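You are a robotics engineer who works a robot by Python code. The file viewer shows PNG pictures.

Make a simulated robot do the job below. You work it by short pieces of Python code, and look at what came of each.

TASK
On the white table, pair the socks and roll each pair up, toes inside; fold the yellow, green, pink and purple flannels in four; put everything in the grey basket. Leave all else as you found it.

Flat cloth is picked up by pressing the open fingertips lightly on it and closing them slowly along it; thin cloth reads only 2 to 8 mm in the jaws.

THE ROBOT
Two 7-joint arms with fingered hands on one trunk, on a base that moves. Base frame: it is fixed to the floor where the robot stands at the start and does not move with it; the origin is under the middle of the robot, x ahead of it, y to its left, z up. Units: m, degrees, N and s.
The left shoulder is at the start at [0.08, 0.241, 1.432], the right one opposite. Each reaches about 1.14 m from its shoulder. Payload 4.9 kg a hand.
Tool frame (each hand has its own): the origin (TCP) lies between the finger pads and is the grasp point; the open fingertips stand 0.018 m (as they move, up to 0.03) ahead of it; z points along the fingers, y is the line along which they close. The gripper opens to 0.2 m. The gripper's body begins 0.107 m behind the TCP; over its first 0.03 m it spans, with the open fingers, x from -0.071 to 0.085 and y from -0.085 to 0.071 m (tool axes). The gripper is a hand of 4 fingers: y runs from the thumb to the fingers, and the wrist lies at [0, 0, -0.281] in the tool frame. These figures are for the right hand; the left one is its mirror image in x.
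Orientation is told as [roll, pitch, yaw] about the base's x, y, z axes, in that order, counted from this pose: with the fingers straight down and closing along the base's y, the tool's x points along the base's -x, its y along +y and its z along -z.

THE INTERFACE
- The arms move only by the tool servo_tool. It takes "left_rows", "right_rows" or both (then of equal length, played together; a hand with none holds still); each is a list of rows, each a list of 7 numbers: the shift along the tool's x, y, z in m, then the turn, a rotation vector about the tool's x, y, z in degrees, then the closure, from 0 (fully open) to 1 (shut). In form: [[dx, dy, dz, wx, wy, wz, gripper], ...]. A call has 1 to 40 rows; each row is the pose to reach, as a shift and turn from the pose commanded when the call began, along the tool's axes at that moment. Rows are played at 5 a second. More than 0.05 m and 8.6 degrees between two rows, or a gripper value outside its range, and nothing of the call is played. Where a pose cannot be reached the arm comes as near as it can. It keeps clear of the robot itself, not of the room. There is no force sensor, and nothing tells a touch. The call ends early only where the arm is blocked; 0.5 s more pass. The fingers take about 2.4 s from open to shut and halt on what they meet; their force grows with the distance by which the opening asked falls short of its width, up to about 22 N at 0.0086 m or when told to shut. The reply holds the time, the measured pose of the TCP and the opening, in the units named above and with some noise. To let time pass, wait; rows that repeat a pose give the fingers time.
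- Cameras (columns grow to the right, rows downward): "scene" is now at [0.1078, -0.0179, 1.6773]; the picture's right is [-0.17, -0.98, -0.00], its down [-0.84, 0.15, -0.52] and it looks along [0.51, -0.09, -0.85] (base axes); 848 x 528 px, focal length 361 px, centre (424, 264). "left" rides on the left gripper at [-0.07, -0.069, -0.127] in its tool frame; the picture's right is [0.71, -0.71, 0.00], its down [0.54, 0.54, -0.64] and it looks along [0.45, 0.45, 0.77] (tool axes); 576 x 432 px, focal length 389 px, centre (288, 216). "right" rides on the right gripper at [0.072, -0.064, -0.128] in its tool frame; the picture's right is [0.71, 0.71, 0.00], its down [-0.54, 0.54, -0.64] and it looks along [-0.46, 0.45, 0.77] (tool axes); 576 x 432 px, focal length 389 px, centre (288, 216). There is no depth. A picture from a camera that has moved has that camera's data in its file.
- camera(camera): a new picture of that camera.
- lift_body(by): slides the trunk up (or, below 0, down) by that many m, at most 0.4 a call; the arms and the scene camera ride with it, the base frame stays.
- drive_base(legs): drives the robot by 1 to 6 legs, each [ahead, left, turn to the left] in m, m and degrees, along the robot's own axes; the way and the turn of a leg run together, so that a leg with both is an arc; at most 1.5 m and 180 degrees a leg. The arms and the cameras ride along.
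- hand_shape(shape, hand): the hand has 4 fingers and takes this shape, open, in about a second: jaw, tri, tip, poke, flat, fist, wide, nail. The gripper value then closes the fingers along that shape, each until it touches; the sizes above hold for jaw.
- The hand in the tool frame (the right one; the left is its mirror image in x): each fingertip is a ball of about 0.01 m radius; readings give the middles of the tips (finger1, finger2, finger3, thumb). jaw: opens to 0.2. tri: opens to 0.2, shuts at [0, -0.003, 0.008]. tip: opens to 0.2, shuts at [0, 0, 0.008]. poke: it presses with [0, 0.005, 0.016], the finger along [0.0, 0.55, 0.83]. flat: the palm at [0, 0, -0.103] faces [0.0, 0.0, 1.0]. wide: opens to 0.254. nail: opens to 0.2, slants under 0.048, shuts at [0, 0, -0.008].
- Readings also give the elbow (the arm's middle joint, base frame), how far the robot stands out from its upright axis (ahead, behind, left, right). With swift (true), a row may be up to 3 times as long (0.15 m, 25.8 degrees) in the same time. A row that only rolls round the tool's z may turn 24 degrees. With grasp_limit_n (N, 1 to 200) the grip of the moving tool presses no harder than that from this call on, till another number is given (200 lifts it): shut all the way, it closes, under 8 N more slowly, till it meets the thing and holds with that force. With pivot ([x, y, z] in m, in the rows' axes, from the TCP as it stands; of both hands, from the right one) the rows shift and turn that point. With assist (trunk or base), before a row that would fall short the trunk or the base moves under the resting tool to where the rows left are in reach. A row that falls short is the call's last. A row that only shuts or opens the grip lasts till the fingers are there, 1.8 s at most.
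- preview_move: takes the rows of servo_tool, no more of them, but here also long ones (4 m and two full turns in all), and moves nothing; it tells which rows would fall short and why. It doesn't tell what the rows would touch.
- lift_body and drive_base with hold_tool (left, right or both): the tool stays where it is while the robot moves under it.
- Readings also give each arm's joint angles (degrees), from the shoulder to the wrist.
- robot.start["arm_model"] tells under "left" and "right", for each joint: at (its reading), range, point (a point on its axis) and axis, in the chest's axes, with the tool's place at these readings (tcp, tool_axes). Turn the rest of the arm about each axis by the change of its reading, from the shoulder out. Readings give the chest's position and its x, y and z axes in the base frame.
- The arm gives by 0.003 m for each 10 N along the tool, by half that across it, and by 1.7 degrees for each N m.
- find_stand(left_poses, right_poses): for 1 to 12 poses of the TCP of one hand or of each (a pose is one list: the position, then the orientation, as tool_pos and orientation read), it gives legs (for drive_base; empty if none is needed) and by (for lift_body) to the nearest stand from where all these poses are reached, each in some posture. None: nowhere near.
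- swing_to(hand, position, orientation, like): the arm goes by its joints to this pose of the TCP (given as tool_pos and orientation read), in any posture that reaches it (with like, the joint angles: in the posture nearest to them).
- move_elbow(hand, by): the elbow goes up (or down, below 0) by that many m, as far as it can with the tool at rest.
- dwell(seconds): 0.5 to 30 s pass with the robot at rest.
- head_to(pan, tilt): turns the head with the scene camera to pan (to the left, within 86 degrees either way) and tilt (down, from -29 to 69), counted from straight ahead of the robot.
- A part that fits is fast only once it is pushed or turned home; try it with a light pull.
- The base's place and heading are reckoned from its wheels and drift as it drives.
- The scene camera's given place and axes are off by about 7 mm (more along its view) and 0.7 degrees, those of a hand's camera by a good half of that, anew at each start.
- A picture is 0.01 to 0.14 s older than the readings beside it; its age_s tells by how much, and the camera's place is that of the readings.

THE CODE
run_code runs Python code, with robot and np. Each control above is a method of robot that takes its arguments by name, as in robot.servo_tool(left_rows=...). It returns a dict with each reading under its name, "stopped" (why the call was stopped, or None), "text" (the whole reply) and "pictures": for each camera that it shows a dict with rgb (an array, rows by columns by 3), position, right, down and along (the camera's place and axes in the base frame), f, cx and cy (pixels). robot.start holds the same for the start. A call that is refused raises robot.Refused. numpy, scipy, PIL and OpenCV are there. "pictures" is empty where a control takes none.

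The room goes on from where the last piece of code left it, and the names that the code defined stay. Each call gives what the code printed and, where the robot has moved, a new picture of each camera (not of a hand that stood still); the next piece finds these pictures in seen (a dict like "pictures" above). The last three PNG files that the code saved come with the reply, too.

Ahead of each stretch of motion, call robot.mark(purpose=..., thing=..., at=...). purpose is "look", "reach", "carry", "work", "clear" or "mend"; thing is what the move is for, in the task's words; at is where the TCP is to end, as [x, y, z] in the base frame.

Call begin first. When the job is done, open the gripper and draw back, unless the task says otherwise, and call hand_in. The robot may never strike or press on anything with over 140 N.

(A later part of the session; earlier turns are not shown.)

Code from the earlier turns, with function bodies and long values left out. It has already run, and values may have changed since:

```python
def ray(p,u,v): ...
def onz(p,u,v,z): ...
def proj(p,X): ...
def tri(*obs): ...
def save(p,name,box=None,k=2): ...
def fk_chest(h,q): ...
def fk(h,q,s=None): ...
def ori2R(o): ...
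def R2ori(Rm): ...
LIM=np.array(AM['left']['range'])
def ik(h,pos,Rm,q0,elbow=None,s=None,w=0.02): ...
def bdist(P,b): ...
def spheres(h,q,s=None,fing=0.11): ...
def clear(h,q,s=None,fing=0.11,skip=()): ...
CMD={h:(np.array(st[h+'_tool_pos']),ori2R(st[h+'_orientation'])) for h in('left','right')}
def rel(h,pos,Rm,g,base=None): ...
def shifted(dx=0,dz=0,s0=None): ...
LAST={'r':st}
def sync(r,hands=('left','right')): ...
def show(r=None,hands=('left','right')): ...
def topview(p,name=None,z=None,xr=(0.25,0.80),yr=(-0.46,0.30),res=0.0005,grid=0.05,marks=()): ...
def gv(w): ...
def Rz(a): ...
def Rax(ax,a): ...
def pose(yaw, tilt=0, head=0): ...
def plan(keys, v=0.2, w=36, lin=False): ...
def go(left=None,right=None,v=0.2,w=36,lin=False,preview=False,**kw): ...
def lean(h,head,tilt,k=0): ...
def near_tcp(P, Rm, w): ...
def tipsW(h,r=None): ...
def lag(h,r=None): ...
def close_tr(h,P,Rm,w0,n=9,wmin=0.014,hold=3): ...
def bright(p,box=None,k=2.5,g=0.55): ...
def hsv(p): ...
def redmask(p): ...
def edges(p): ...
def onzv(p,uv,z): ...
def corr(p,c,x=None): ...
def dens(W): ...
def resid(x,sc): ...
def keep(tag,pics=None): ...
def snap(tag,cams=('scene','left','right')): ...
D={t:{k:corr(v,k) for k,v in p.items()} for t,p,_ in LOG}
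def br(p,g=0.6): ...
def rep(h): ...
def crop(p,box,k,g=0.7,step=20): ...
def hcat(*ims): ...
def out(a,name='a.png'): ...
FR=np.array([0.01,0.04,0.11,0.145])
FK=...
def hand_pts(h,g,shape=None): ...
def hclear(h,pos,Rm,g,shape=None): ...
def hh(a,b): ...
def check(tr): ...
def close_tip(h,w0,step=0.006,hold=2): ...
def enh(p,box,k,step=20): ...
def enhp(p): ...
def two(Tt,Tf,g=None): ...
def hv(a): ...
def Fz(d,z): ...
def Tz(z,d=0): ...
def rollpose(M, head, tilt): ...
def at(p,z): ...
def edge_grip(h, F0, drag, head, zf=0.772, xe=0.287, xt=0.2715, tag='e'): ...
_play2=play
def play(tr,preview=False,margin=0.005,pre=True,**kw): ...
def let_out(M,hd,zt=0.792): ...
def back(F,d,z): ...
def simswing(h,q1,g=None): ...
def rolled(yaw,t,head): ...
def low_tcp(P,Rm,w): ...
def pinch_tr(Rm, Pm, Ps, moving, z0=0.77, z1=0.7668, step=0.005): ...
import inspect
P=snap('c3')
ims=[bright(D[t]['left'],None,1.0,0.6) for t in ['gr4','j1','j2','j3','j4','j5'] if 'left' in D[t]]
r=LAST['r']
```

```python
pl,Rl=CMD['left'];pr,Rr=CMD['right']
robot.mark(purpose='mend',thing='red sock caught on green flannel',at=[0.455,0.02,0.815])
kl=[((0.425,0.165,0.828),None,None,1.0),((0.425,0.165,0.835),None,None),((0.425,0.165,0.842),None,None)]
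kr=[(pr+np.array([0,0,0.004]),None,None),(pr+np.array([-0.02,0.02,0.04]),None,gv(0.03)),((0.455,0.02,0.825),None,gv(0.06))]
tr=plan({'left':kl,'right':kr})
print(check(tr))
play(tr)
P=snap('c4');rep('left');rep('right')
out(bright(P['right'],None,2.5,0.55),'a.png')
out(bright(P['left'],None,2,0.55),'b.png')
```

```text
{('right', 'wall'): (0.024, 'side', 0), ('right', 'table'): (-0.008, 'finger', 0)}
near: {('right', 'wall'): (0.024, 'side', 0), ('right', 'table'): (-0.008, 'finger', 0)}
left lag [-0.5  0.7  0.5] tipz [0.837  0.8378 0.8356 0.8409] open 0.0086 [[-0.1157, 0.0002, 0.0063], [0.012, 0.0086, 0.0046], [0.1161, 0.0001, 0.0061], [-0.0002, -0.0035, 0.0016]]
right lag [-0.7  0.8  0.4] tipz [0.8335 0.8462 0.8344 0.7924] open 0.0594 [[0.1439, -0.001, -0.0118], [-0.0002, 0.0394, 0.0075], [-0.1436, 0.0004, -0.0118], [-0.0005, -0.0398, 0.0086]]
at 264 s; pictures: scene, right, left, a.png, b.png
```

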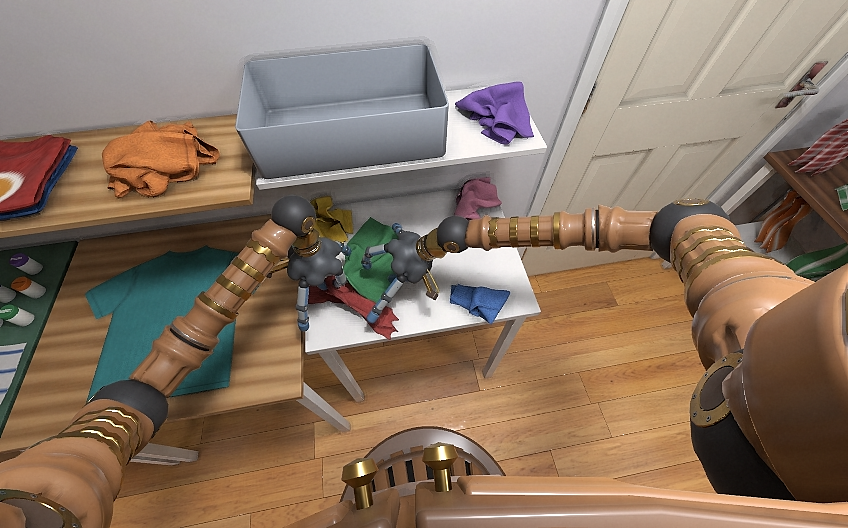

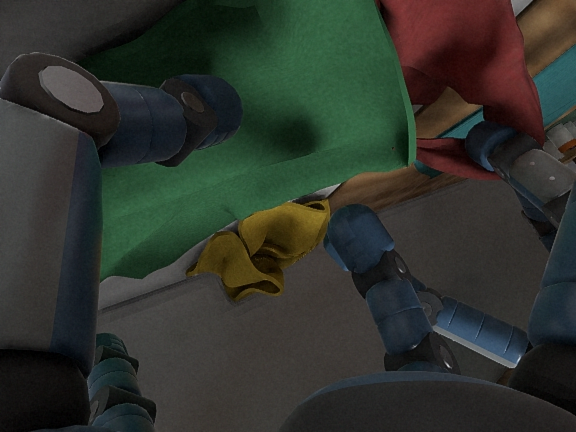

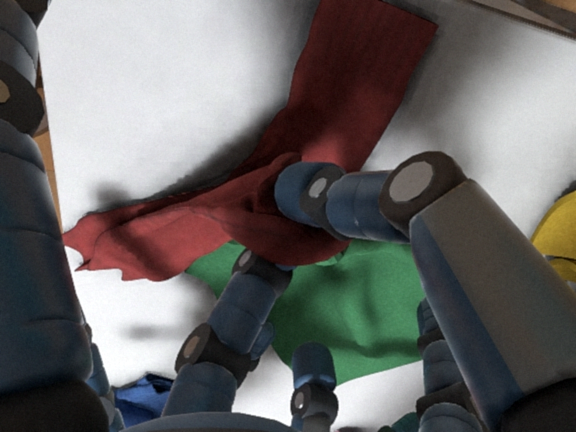

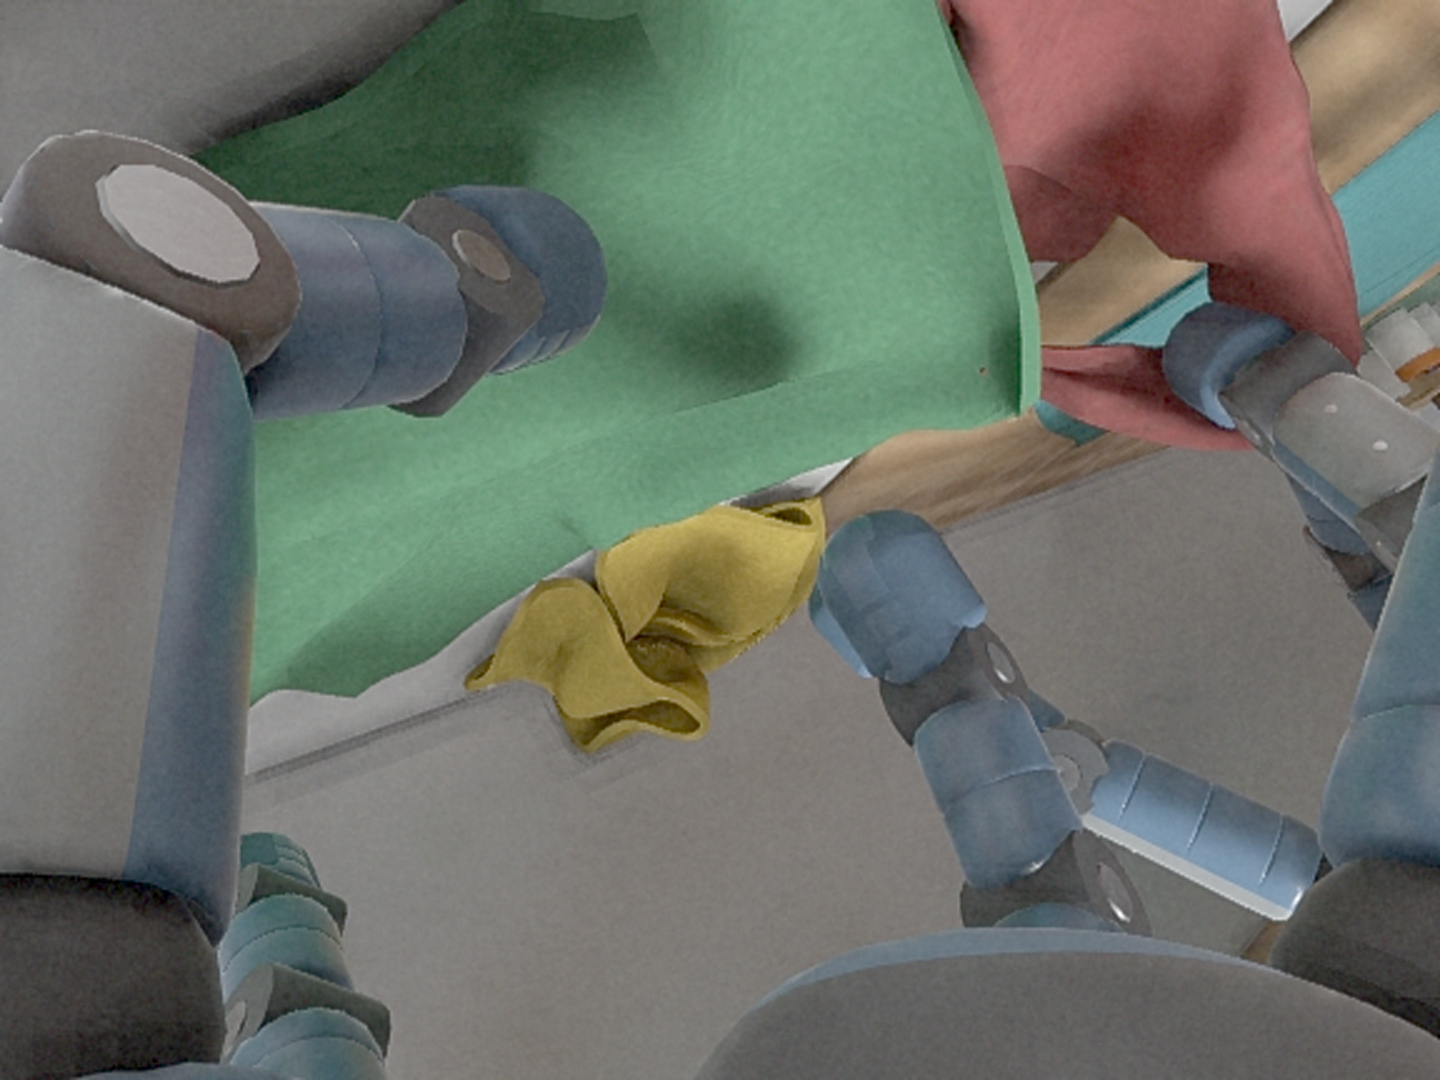

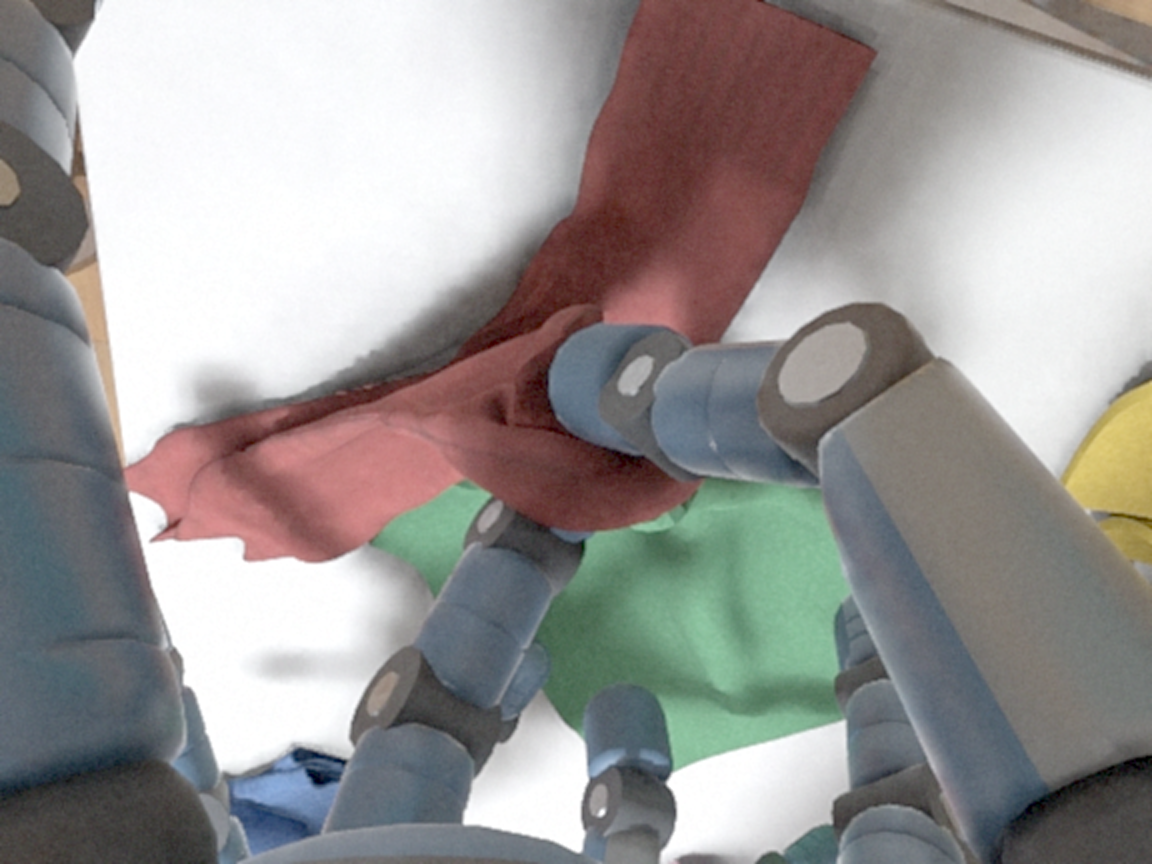

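```python
out(hcat(crop(P['right'],(340,100,540,220),5,0.5,20),crop(P['left'],(280,210,400,300),6,0.6,20)),'a.png')
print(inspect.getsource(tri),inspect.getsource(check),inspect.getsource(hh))
print(tipsW('left'),tipsW('right'))
print(tri((P['right'],410,165),(P['left'],335,263)))
print(tri((P['right'],410,165),(P['left'],343,254)))
topview(P['scene'],'b.png')
```

```text
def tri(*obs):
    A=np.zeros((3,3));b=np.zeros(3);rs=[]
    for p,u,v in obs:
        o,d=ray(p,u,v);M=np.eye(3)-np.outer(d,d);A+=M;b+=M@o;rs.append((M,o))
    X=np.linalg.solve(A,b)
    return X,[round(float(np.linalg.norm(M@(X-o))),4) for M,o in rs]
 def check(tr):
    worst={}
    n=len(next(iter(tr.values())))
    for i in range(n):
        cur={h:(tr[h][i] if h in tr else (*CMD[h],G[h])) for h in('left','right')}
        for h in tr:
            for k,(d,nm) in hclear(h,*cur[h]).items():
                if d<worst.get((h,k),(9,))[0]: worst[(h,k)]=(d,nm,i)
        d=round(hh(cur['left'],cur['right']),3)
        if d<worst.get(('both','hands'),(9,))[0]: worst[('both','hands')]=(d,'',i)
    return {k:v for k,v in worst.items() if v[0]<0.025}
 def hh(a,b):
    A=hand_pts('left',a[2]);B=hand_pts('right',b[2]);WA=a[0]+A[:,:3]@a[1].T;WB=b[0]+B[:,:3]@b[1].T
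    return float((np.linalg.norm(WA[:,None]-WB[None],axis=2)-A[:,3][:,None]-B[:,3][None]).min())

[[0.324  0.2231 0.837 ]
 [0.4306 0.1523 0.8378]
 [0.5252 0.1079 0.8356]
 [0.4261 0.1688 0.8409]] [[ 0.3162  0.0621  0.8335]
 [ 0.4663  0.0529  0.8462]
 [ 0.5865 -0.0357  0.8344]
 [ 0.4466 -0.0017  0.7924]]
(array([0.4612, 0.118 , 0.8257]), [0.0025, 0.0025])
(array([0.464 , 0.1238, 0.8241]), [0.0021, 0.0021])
at 264 s; pictures: a.png, b.png
```

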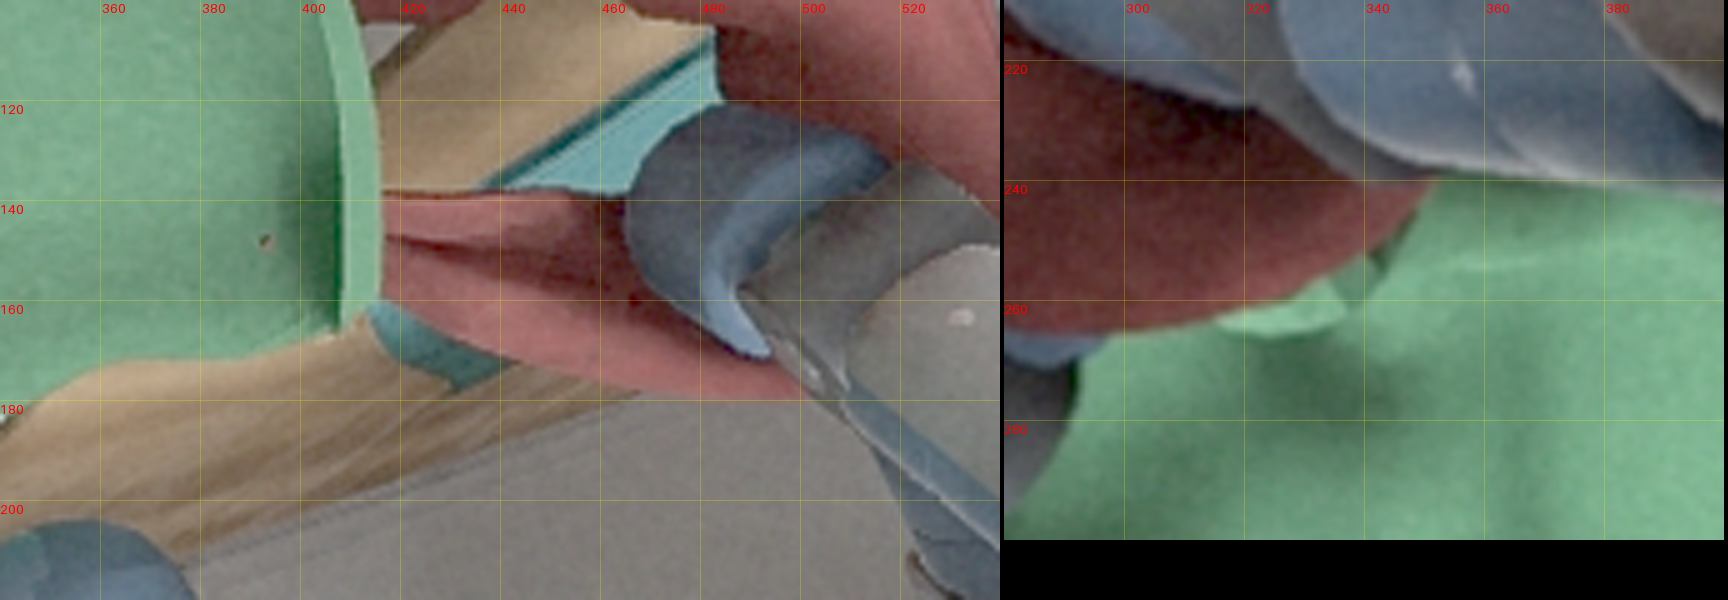

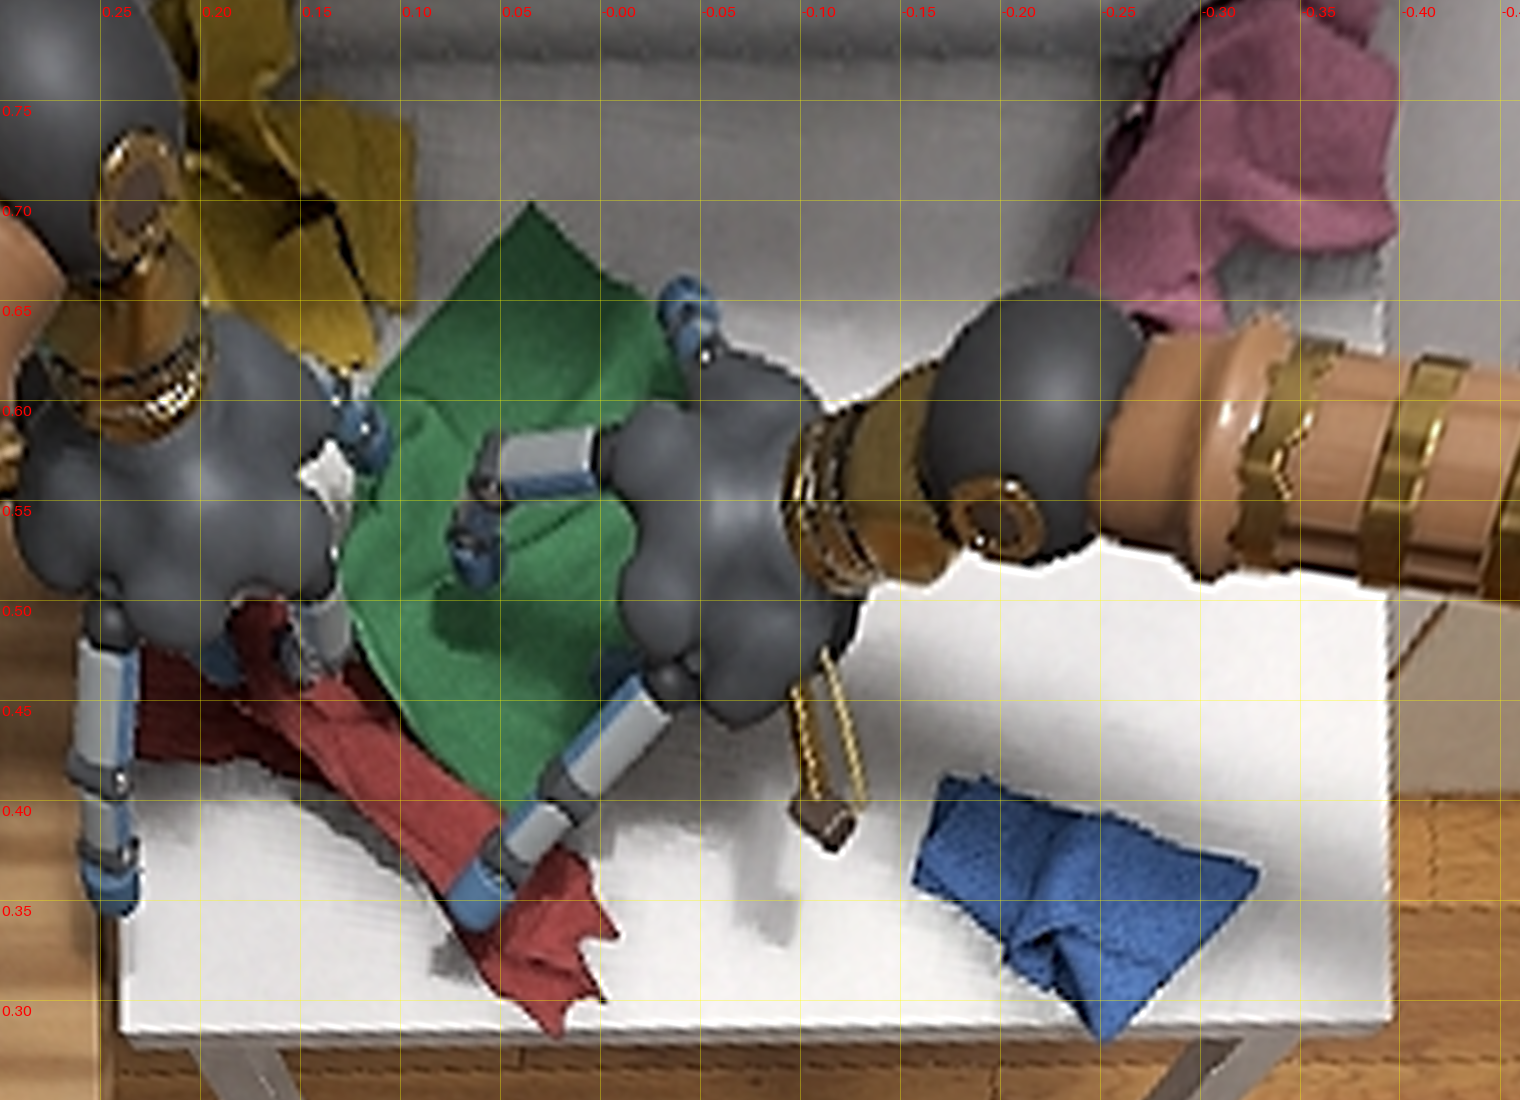

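```python
Rl=pose(-175,38,-85);Rr=pose(0,42,90)
kl=[((0.462,0.165,0.83),pose(-195,18,-95),None),((0.492,0.185,0.786),Rl,None)]
kr=[((0.475,0.03,0.835),pose(-10,42,80),gv(0.035)),((0.50,0.075,0.825),Rr,gv(0.016))]
tr=plan({'left':kl,'right':kr},v=0.12)
print(check(tr))
print(hh((np.array([0.492,0.185,0.786]),Rl,1.0),(np.array([0.51,0.148,0.783]),Rr,gv(0.016))))
play(tr,preview=True)
```

```text
{('left', 'shelf'): (0.013, 'wrist', 3), ('left', 'wshelf'): (-0.046, 'wrist', 4), ('left', 'table'): (0.001, 'finger', 7), ('left', 'wtable'): (0.007, 'finger', 7)}
-0.010346509194776855
near: {('left', 'shelf'): (0.013, 'wrist', 3), ('left', 'wshelf'): (-0.046, 'wrist', 4), ('left', 'table'): (0.001, 'finger', 7), ('left', 'wtable'): (0.007, 'finger', 7)}
preview: ['every row is in reach']
at 264 s; pictures: scene
```

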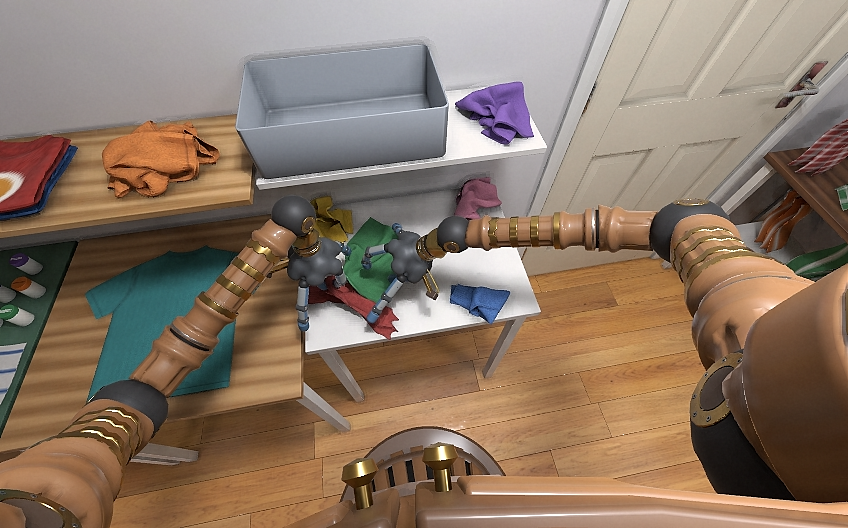

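```python
res=[]
Ml=np.array([0.492,0.185,0.788]);J=np.array([0.512,0.14,0.772])
for hl in range(-110,-49,10):
  for tl in (30,38,44):
    Rl=pose(hl-90,tl,hl);cl=hclear('left',Ml,Rl,1.0)
    ml=min(v[0] for k,v in cl.items() if k not in('table','wtable'));mt=cl['table'][0]
    for hr in range(50,131,10):
      for w in (0.016,0.04):
        Rr=pose(hr-90,44,hr);pr=low_tcp(J,Rr,w);cr=hclear('right',pr,Rr,gv(w));mr=min(v[0] for k,v in cr.items() if k not in('table','wtable'))
        res.append((round(hh((Ml,Rl,1.0),(pr,Rr,gv(w))),3),hl,tl,hr,w,ml,mt,mr))
res=[x for x in res if x[5]>0.015 and x[7]>0.015 and x[6]>0]
res.sort(reverse=True)
for x in res[:25]: print(x)
```

```text
(0.006, -110, 38, 70, 0.016, 0.025, 0.003, 0.092)
(0.005, -110, 38, 70, 0.04, 0.025, 0.003, 0.084)
(-0.0, -100, 38, 80, 0.04, 0.025, 0.003, 0.068)
(-0.0, -100, 38, 80, 0.016, 0.025, 0.003, 0.077)
(-0.001, -90, 38, 80, 0.04, 0.025, 0.003, 0.068)
(-0.001, -100, 38, 70, 0.016, 0.025, 0.003, 0.092)
(-0.003, -90, 38, 80, 0.016, 0.025, 0.003, 0.077)
(-0.004, -100, 38, 90, 0.016, 0.025, 0.003, 0.068)
(-0.004, -100, 38, 70, 0.04, 0.025, 0.003, 0.084)
(-0.004, -110, 38, 80, 0.016, 0.025, 0.003, 0.077)
(-0.004, -110, 38, 60, 0.016, 0.025, 0.003, 0.111)
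(-0.007, -90, 38, 90, 0.04, 0.025, 0.003, 0.059)
(-0.007, -90, 38, 90, 0.016, 0.025, 0.003, 0.068)
(-0.008, -100, 38, 100, 0.016, 0.025, 0.003, 0.067)
(-0.008, -110, 38, 60, 0.04, 0.025, 0.003, 0.102)
(-0.009, -80, 38, 90, 0.016, 0.026, 0.003, 0.068)
(-0.009, -100, 38, 90, 0.04, 0.025, 0.003, 0.059)
(-0.01, -80, 38, 90, 0.04, 0.026, 0.003, 0.059)
(-0.01, -80, 38, 80, 0.016, 0.026, 0.003, 0.077)
(-0.011, -70, 38, 90, 0.016, 0.036, 0.003, 0.068)
(-0.011, -90, 38, 100, 0.016, 0.025, 0.003, 0.067)
(-0.012, -50, 38, 130, 0.016, 0.072, 0.003, 0.067)
(-0.012, -80, 38, 80, 0.04, 0.026, 0.003, 0.068)
(-0.012, -100, 38, 110, 0.016, 0.025, 0.003, 0.067)
(-0.012, -100, 38, 100, 0.04, 0.025, 0.003, 0.058)
at 264 s; pictures: none, as the robot has not moved
```

```python
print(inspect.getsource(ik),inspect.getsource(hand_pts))
res=[]
Ml=np.array([0.49,0.175,0.788])
for a in (-110,-90,-70,-50):
 J=at(Ml+0.048*hv(a),0.772);res=[]
 for hl in range(-120,-49,10):
    Rl=pose(hl-90,38,hl);cl=hclear('left',Ml,Rl,1.0)
    ml=min(v[0] for k,v in cl.items() if k not in('table','wtable'))
    if ml<0.012: continue
    for hr in range(40,121,10):
      for w,tr_ in ((0.016,48),(0.06,54),(0.10,60),(0.16,66)):
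        Rr=pose(hr-90,tr_,hr);pr=low_tcp(J,Rr,w);cr=hclear('right',pr,Rr,gv(w));mr=min(v[0] for k,v in cr.items() if k not in('table','wtable'))
        res.append((round(hh((Ml,Rl,1.0),(pr,Rr,gv(w))),3),hl,hr,w,tr_,ml,mr,cr['table']))
 res.sort(reverse=True);print(a)
 for w in (0.016,0.06,0.10,0.16):
    for x in [x for x in res if x[3]==w][:2]: print('  ',x)
```

```text
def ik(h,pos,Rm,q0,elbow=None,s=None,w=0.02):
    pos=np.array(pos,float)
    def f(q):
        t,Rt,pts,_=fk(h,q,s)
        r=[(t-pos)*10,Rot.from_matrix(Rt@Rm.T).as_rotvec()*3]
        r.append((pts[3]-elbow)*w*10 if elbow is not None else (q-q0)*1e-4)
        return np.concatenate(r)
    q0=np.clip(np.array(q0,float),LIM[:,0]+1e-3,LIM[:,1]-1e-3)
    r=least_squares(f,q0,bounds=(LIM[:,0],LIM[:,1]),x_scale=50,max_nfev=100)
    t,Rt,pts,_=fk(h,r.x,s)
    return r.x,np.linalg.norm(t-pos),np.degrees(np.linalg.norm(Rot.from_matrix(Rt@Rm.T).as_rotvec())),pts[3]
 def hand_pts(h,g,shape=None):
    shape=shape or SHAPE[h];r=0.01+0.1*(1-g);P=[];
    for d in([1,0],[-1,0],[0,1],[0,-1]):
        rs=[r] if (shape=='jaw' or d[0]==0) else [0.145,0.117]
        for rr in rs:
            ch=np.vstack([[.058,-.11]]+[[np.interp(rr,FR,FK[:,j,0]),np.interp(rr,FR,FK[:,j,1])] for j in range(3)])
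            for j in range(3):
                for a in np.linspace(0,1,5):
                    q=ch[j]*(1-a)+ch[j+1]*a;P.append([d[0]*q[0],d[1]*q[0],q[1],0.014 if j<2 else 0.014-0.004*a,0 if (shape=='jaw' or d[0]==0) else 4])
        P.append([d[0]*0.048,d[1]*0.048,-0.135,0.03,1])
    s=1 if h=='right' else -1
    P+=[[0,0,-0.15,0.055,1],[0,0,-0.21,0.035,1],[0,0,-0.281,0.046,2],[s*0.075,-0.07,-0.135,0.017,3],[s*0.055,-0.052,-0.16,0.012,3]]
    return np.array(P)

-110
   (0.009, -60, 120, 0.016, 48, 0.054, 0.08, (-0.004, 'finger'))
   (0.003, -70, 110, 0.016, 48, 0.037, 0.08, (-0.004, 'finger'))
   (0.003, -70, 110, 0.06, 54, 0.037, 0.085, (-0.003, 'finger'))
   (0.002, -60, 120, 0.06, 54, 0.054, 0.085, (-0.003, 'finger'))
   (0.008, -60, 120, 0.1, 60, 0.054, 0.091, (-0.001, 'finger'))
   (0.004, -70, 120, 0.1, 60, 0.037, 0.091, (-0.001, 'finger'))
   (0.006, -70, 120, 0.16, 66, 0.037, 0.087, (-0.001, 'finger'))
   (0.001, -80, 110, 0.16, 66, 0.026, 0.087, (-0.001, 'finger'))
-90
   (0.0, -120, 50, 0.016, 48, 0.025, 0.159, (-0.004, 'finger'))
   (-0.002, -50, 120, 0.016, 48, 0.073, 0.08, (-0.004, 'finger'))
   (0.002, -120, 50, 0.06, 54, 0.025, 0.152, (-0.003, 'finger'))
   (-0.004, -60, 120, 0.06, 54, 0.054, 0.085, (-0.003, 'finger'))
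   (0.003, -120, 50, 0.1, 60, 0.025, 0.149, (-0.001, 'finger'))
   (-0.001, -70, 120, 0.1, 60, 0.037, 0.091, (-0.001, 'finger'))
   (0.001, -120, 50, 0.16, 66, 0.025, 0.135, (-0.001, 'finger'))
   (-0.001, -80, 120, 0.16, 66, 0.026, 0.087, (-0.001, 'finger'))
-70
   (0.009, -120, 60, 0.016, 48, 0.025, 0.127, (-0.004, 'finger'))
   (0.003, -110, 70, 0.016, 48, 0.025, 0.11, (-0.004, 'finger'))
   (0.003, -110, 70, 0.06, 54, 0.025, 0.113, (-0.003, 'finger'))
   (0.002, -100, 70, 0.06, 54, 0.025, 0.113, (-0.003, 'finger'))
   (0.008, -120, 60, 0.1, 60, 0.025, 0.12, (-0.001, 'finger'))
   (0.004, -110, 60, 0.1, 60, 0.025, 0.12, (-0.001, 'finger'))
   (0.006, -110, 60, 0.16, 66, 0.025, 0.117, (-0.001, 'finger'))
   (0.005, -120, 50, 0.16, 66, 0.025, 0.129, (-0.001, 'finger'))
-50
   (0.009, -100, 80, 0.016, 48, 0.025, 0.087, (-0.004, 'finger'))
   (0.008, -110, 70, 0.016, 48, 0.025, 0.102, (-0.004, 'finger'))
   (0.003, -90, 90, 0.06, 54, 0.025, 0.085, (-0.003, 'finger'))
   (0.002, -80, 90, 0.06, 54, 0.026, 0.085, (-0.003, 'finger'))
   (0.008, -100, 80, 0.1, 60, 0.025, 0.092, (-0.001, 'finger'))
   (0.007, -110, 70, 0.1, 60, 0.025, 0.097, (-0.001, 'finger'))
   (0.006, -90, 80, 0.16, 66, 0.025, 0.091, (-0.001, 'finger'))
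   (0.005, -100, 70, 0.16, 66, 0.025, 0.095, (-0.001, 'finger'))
at 264 s; pictures: none, as the robot has not moved
```

```python
def hh2(a,b,sq=(True,False)):
    A=hand_pts('left',a[2]);B=hand_pts('right',b[2])
    def filt(Pp,s):
        keep=np.ones(len(Pp),bool)
        # side fingers: 2 x (15 open, 15 squeezed, 1 knuckle)
        for o in (0,31):
            if s: keep[o:o+15]=False
            else: keep[o+15:o+30]=False
        return Pp[keep]
    A=filt(A,sq[0]);B=filt(B,sq[1])
    WA=a[0]+A[:,:3]@a[1].T;WB=b[0]+B[:,:3]@b[1].T
    d=(np.linalg.norm(WA[:,None]-WB[None],axis=2)-A[:,3][:,None]-B[:,3][None]);i,j=np.unravel_index(d.argmin(),d.shape)
    return round(float(d[i,j]),3),A[i,:3].round(3).tolist(),B[j,:3].round(3).tolist()
Ml=np.array([0.49,0.175,0.788])
for a,hl,hr in ((-90,-90,90),(-70,-90,90),(-70,-100,80),(-70,-110,70),(-50,-90,90),(-110,-70,110),(-110,-80,100)):
    J=at(Ml+0.048*hv(a),0.772);Rl=pose(hl-90,39,hl)
    for w in (0.004,):
        Rr=pose(hr-90,44,hr);pr=low_tcp(J,Rr,w)
        print(a,hl,hr,w,hh2((Ml,Rl,1.0),(pr,Rr,gv(w))),hclear('right',pr,Rr,gv(w))['table'])
        t=robot.preview_move(left_rows=[rel('left',np.array([0.43,0.17,0.80]),Rl,1.0),rel('left',Ml,Rl,1.0),rel('left',Ml,Rl,1.0)],right_rows=[rel('right',*CMD['right'],gv(w)),rel('right',pr+np.array([0,-0.06,0.03]),Rr,gv(w)),rel('right',pr,Rr,gv(w))])['text'];print('   ',t[:300])
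```

```text
-90 -90 90 0.004 (-0.01, [0.0, 0.028, -0.012], [0.0, 0.03, -0.012]) (-0.003, 'finger')
    every row is in reach
left fingertips at the last pose, as now bent (base frame): [[0.374, 0.171, 0.784], [0.502, 0.165, 0.79], [0.606, 0.172, 0.783], [0.49, 0.176, 0.785]]
right fingertips at the last pose, as now bent (base frame): [[0.345, 0.122, 0.794], [0.489, 0.164, 0.807], [0.633, 0.123, 0.79
-70 -90 90 0.004 (-0.006, [0.0, 0.028, -0.012], [0.0, 0.03, -0.012]) (-0.003, 'finger')
    every row is in reach
left fingertips at the last pose, as now bent (base frame): [[0.374, 0.171, 0.784], [0.502, 0.165, 0.79], [0.606, 0.172, 0.783], [0.49, 0.176, 0.785]]
right fingertips at the last pose, as now bent (base frame): [[0.361, 0.125, 0.794], [0.505, 0.167, 0.807], [0.649, 0.126, 0.79
-70 -100 80 0.004 (-0.001, [0.0, 0.028, -0.012], [0.0, 0.03, -0.012]) (-0.003, 'finger')
    every row is in reach
left fingertips at the last pose, as now bent (base frame): [[0.375, 0.192, 0.784], [0.5, 0.163, 0.79], [0.604, 0.152, 0.783], [0.49, 0.176, 0.785]]
right fingertips at the last pose, as now bent (base frame): [[0.362, 0.15, 0.794], [0.511, 0.167, 0.807], [0.646, 0.101, 0.795],
-70 -110 70 0.004 (0.004, [0.0, 0.028, -0.012], [0.0, 0.03, -0.012]) (-0.003, 'finger')
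    every row is in reach
left fingertips at the last pose, as now bent (base frame): [[0.38, 0.211, 0.784], [0.498, 0.162, 0.79], [0.598, 0.132, 0.783], [0.49, 0.176, 0.785]]
right fingertips at the last pose, as now bent (base frame): [[0.368, 0.175, 0.794], [0.518, 0.165, 0.807], [0.639, 0.077, 0.795
-50 -90 90 0.004 (0.004, [0.0, 0.028, -0.012], [0.0, 0.03, -0.012]) (-0.003, 'finger')
    every row is in reach
left fingertips at the last pose, as now bent (base frame): [[0.374, 0.171, 0.784], [0.502, 0.165, 0.79], [0.606, 0.172, 0.783], [0.49, 0.176, 0.785]]
right fingertips at the last pose, as now bent (base frame): [[0.376, 0.134, 0.794], [0.52, 0.176, 0.807], [0.664, 0.134, 0.795
-110 -70 110 0.004 (0.004, [0.0, 0.028, -0.012], [0.0, 0.03, -0.012]) (-0.003, 'finger')
    every row is in reach
left fingertips at the last pose, as now bent (base frame): [[0.382, 0.132, 0.784], [0.505, 0.17, 0.79], [0.6, 0.212, 0.783], [0.49, 0.176, 0.785]]
right fingertips at the last pose, as now bent (base frame): [[0.339, 0.076, 0.794], [0.46, 0.165, 0.807], [0.609, 0.175, 0.795], 
-110 -80 100 0.004 (-0.001, [0.0, 0.028, -0.012], [0.0, 0.03, -0.012]) (-0.003, 'finger')
    every row is in reach
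left fingertips at the last pose, as now bent (base frame): [[0.376, 0.151, 0.784], [0.504, 0.167, 0.79], [0.605, 0.192, 0.783], [0.49, 0.176, 0.785]]
right fingertips at the last pose, as now bent (base frame): [[0.331, 0.1, 0.794], [0.466, 0.167, 0.807], [0.615, 0.151, 0.795]
at 264 s; pictures: scene
```

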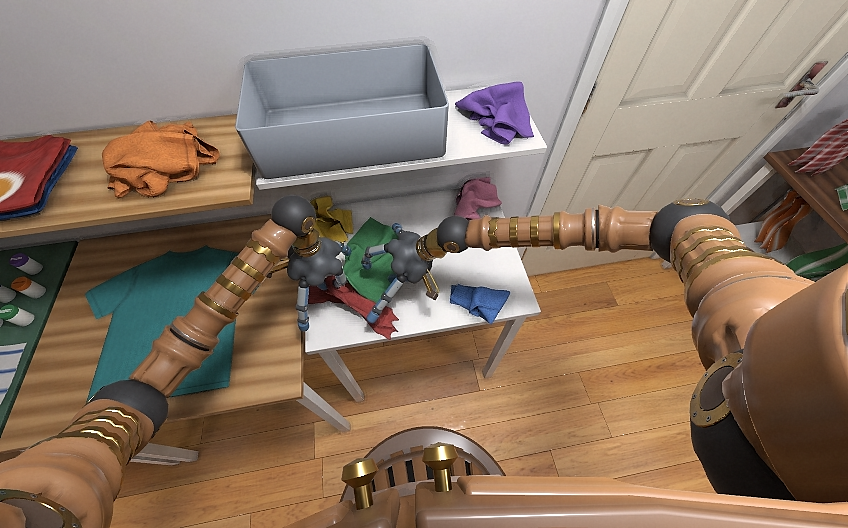

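```python
import itertools
def pts_f(h,g,sq):
    Pp=hand_pts(h,g);keep=np.ones(len(Pp),bool)
    for o in (0,31):
        if sq: keep[o:o+15]=False
        else: keep[o+15:o+30]=False
    return Pp[keep]
A=pts_f('left',1.0,True);B=pts_f('right',gv(0.006),False)
m=(A[:,1]>0.005)&(np.abs(A[:,0])<1e-6)&(A[:,2]>-0.06);A[m,0]+=0.012*(A[m,2]+0.11)/0.118
Ml=np.array([0.485,0.15,0.79]);res=[]
LW=[]
for yaw in range(-240,-139,10):
  for tl in (0,12,24,36):
    for dh in ((0,) if tl==0 else (-15,0,15)):
      Rl=pose(yaw,tl,yaw+90+dh);cl=hclear('left',Ml,Rl,1.0)
      if min(v[0] for k,v in cl.items() if k not in('table','wtable'))<0.012 or cl['table'][0]<0.002: continue
      LW.append((yaw,tl,dh,Ml+A[:,:3]@Rl.T))
print(len(LW))
for a in (-90,-75,-60,-45):
  J=at(Ml+0.048*hv(a),0.772);res=[]
  for hr in range(30,121,10):
    Rr=pose(hr-90,45,hr);pr=low_tcp(J,Rr,0.006);WB=pr+B[:,:3]@Rr.T
    for yaw,tl,dh,WA in LW:
      res.append((round(float((np.linalg.norm(WA[:,None]-WB[None],axis=2)-A[:,3][:,None]-B[:,3][None]).min()),3),yaw,tl,dh,hr))
  res.sort(reverse=True);print(a,res[:6])
```

```text
16
-90 [(0.008, -140, 36, 0, 120), (0.006, -140, 36, 0, 110), (0.005, -140, 36, 0, 100), (0.005, -150, 36, 0, 120), (0.005, -240, 36, 0, 30), (0.004, -140, 12, 0, 120)]
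-75 [(0.011, -240, 36, 0, 40), (0.008, -230, 36, 0, 40), (0.008, -240, 36, 0, 50), (0.005, -230, 36, 0, 50), (0.005, -240, 36, 0, 60), (0.004, -240, 36, 0, 30)]
-60 [(0.017, -240, 36, 0, 50), (0.017, -240, 36, 0, 40), (0.014, -230, 36, 0, 50), (0.014, -240, 36, 0, 60), (0.011, -230, 36, 0, 60), (0.011, -240, 36, 0, 70)]
-45 [(0.019, -230, 36, 0, 60), (0.017, -220, 36, 0, 60), (0.016, -230, 36, 0, 70), (0.015, -240, 36, 0, 50), (0.014, -220, 36, 0, 70), (0.014, -230, 36, 0, 80)]
at 264 s; pictures: none, as the robot has not moved
```

```python
def f2pose(T,head,w=0.14,tilt=10,back=8):
    # finger2's tip at T, pointing toward 'head'; the hand leans over it by 'tilt' and back toward the robot by 'back'
    Rm=Rax([0,-1,0],back)@pose(head-90,-tilt,head)
    return np.array(T,float)-Rm@np.array([0,0.01+w/2,0.008]),Rm,gv(w)
Rl=pose(-180,38,-90);Ml=np.array([0.485,0.17,0.788])
J=at(Ml+0.048*hv(-75),0.772)
for hd in (50,60,70,80,90):
    a=f2pose(J,hd,back=4);print(hd,hh2((Ml,Rl,1.0),a),{k:v for k,v in hclear('right',*a).items() if v[0]<0.04}, (a[0]+np.array([[.144,0,-.012],[-.144,0,-.012],[0,-.08,.008]])@a[1].T).round(3).tolist())
kl=[((0.425,0.160,0.815),pose(-195,25,-105),None),((0.46,0.158,0.797),Rl,None),(Ml,Rl,None)]
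hov=f2pose((0.50,0.06,0.815),70,back=4)
kr=[((0.44,-0.01,0.845),pose(-20,25,70),gv(0.09)),((0.445,-0.02,0.84),pose(-20,8,60),gv(0.12)),hov]
tr=plan({'left':kl,'right':kr},v=0.12)
play(tr,preview=True)
```

```text
50 (-0.001, [0.0, 0.048, -0.037], [0.0, 0.077, -0.066]) {'shelf': (0.033, 'wrist'), 'table': (-0.001, 'finger')} [[0.337, 0.159, 0.794], [0.557, -0.027, 0.81], [0.394, 0.003, 0.793]]
60 (-0.003, [0.0, 0.035, -0.02], [0.0, 0.084, -0.051]) {'shelf': (0.029, 'wrist'), 'table': (-0.001, 'finger')} [[0.333, 0.13, 0.794], [0.582, -0.014, 0.812], [0.417, -0.013, 0.794]]
70 (-0.005, [0.0, 0.035, -0.02], [0.0, 0.084, -0.051]) {'shelf': (0.025, 'wrist'), 'table': (-0.001, 'finger'), 'bF': (0.039, 'wrist')} [[0.334, 0.102, 0.794], [0.604, 0.004, 0.813], [0.442, -0.024, 0.796]]
80 (-0.007, [0.0, 0.035, -0.02], [0.0, 0.084, -0.051]) {'shelf': (0.021, 'wrist'), 'table': (-0.001, 'finger'), 'bF': (0.035, 'wrist')} [[0.341, 0.074, 0.795], [0.624, 0.024, 0.814], [0.468, -0.032, 0.798]]
90 (-0.008, [0.0, 0.035, -0.02], [0.0, 0.084, -0.051]) {'shelf': (0.016, 'wrist'), 'table': (-0.001, 'finger'), 'bF': (0.031, 'wrist')} [[0.351, 0.048, 0.795], [0.639, 0.048, 0.816], [0.495, -0.034, 0.8]]
near: {('left', 'wshelf'): (-0.024, 'wrist', 4), ('left', 'table'): (0.003, 'finger', 10), ('left', 'wtable'): (0.012, 'finger', 10), ('right', 'shelf'): (0.013, 'wrist', 10), ('right', 'bF'): (0.02, 'wrist', 10)}
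preview: ['every row is in reach']
at 264 s; pictures: scene
```

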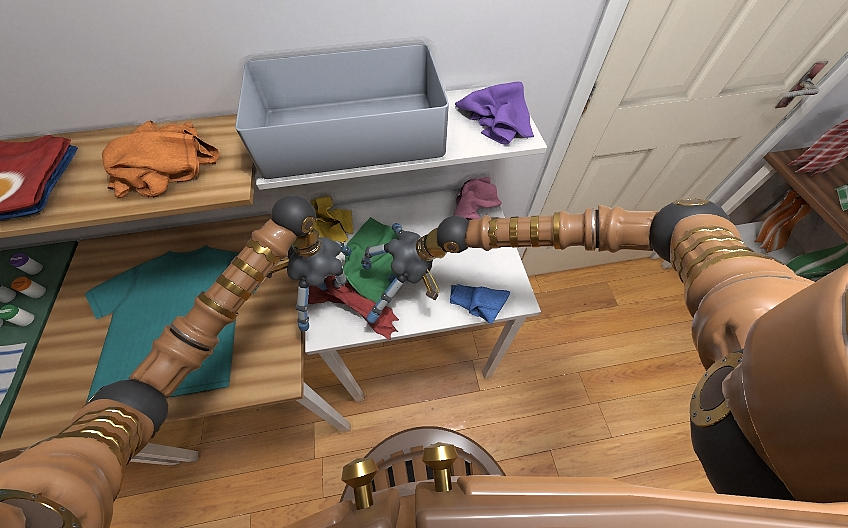

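```python
def sidepose(T,head,which=1,tilt=15,back=6,w=0.02):
    yaw=head-180 if which==1 else head
    Rm=Rax([0,-1,0],back)@pose(yaw,-tilt,head)
    return np.array(T,float)-Rm@np.array([0.144 if which==1 else -0.144,0,-0.012]),Rm,gv(w)
q0=np.array(LAST['r']['right_joint angles'])
def info(a):
    q,e,er,el=ik('right',a[0],a[1],q0)
    return hh2((Ml,Rl,1.0),a),{k:v for k,v in hclear('right',*a).items() if v[0]<0.03},q.round(0).tolist(),round(e,4)
for hd in (50,65,80):
    print('f2',hd,info(f2pose(J,hd,w=0.2,tilt=7,back=3)))
    print('s1',hd,info(sidepose(J,hd,1)))
    print('s3',hd,info(sidepose(J,hd,3)))
print(LIM.tolist(),FK[-1],FR)
```

```text
f2 50 ((0.008, [0.0, 0.028, -0.012], [0.0, 0.102, -0.027]), {'table': (-0.001, 'finger')}, [18.0, 62.0, -118.0, 104.0, 57.0, -79.0, 48.0], np.float64(0.0))
s1 50 ((0.009, [0.0, 0.028, -0.012], [0.128, 0.0, -0.046]), {'table': (-0.011, 'side')}, [33.0, 27.0, -98.0, 105.0, 27.0, -112.0, 111.0], np.float64(0.0))
s3 50 ((0.009, [0.0, 0.028, -0.012], [-0.128, 0.0, -0.046]), {'table': (-0.011, 'side')}, [7.0, 76.0, -129.0, 105.0, 71.0, -68.0, -32.0], np.float64(0.0))
f2 65 ((0.009, [0.0, 0.028, -0.012], [0.0, 0.102, -0.027]), {'table': (-0.001, 'finger')}, [17.0, 67.0, -120.0, 104.0, 59.0, -76.0, 34.0], np.float64(0.0))
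s1 65 ((0.01, [0.0, 0.024, -0.007], [0.134, 0.0, -0.038]), {'table': (-0.01, 'side')}, [31.0, 36.0, -102.0, 104.0, 33.0, -108.0, 102.0], np.float64(0.0))
s3 65 ((0.01, [0.0, 0.024, -0.007], [-0.134, 0.0, -0.038]), {'table': (-0.01, 'side')}, [6.0, 79.0, -131.0, 104.0, 70.0, -67.0, -47.0], np.float64(0.0))
f2 80 ((0.009, [0.0, 0.028, -0.012], [0.0, 0.102, -0.027]), {'shelf': (0.022, 'wrist'), 'table': (-0.001, 'finger')}, [15.0, 70.0, -122.0, 102.0, 61.0, -72.0, 19.0], np.float64(0.0))
s1 80 ((0.01, [0.0, 0.024, -0.007], [0.134, 0.0, -0.038]), {'table': (-0.01, 'side')}, [28.0, 45.0, -106.0, 103.0, 38.0, -102.0, 93.0], np.float64(0.0))
s3 80 ((0.01, [0.0, 0.024, -0.007], [-0.134, 0.0, -0.038]), {'table': (-0.01, 'side')}, [5.0, 82.0, -134.0, 103.0, 70.0, -66.0, -61.0], np.float64(0.0))
[[-107.0, 107.0], [-66.0, 124.0], [-147.0, 147.0], [2.0, 147.0], [-164.0, 164.0], [-115.0, 115.0], [-172.0, 172.0]] [[ 0.112 -0.072]
 [ 0.134 -0.038]
 [ 0.145 -0.012]] [0.01  0.04  0.11  0.145]
at 264 s; pictures: none, as the robot has not moved
```

```python
Rl=pose(-180,38,-90);Ml=np.array([0.485,0.172,0.788])
kl=[((0.415,0.165,0.822),pose(-190,22,-85),None),((0.44,0.162,0.800),Rl,None),(Ml,Rl,None)]
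hov=f2pose((0.495,0.075,0.812),65,w=0.2,tilt=7,back=3)
kr=[((0.44,-0.015,0.85),pose(-21,25,69),gv(0.11)),((0.44,-0.03,0.84),pose(-23,8,60),gv(0.16)),hov]
tr=plan({'left':kl,'right':kr},v=0.12)
robot.mark(purpose='mend',thing='red sock caught on green flannel',at=list(map(float,Ml)))
play(tr)
P=snap('c5');rep('left');rep('right')
out(bright(P['right'],None,2.5,0.55),'a.png')
out(bright(P['left'],None,2,0.55),'b.png')
```

```text
near: {('left', 'wshelf'): (0.014, 'wrist', 6), ('left', 'table'): (0.003, 'finger', 10), ('left', 'wtable'): (0.012, 'finger', 10)}
left lag [-0.1  0.8  0.5] tipz [0.7839 0.7892 0.7835 0.7845] open 0.0076 [[-0.1157, 0.0002, 0.0063], [0.0117, 0.0079, 0.0052], [0.1161, 0.0001, 0.0061], [0.0002, -0.0041, 0.0019]]
right lag [-1.3  1.7  0.1] tipz [0.836  0.8121 0.8494 0.8317] open 0.1594 [[0.1439, -0.001, -0.0118], [0.0006, 0.0932, 0.0092], [-0.1436, 0.0004, -0.0118], [0.0001, -0.0923, 0.009]]
at 267 s; pictures: scene, right, left, a.png, b.png
```

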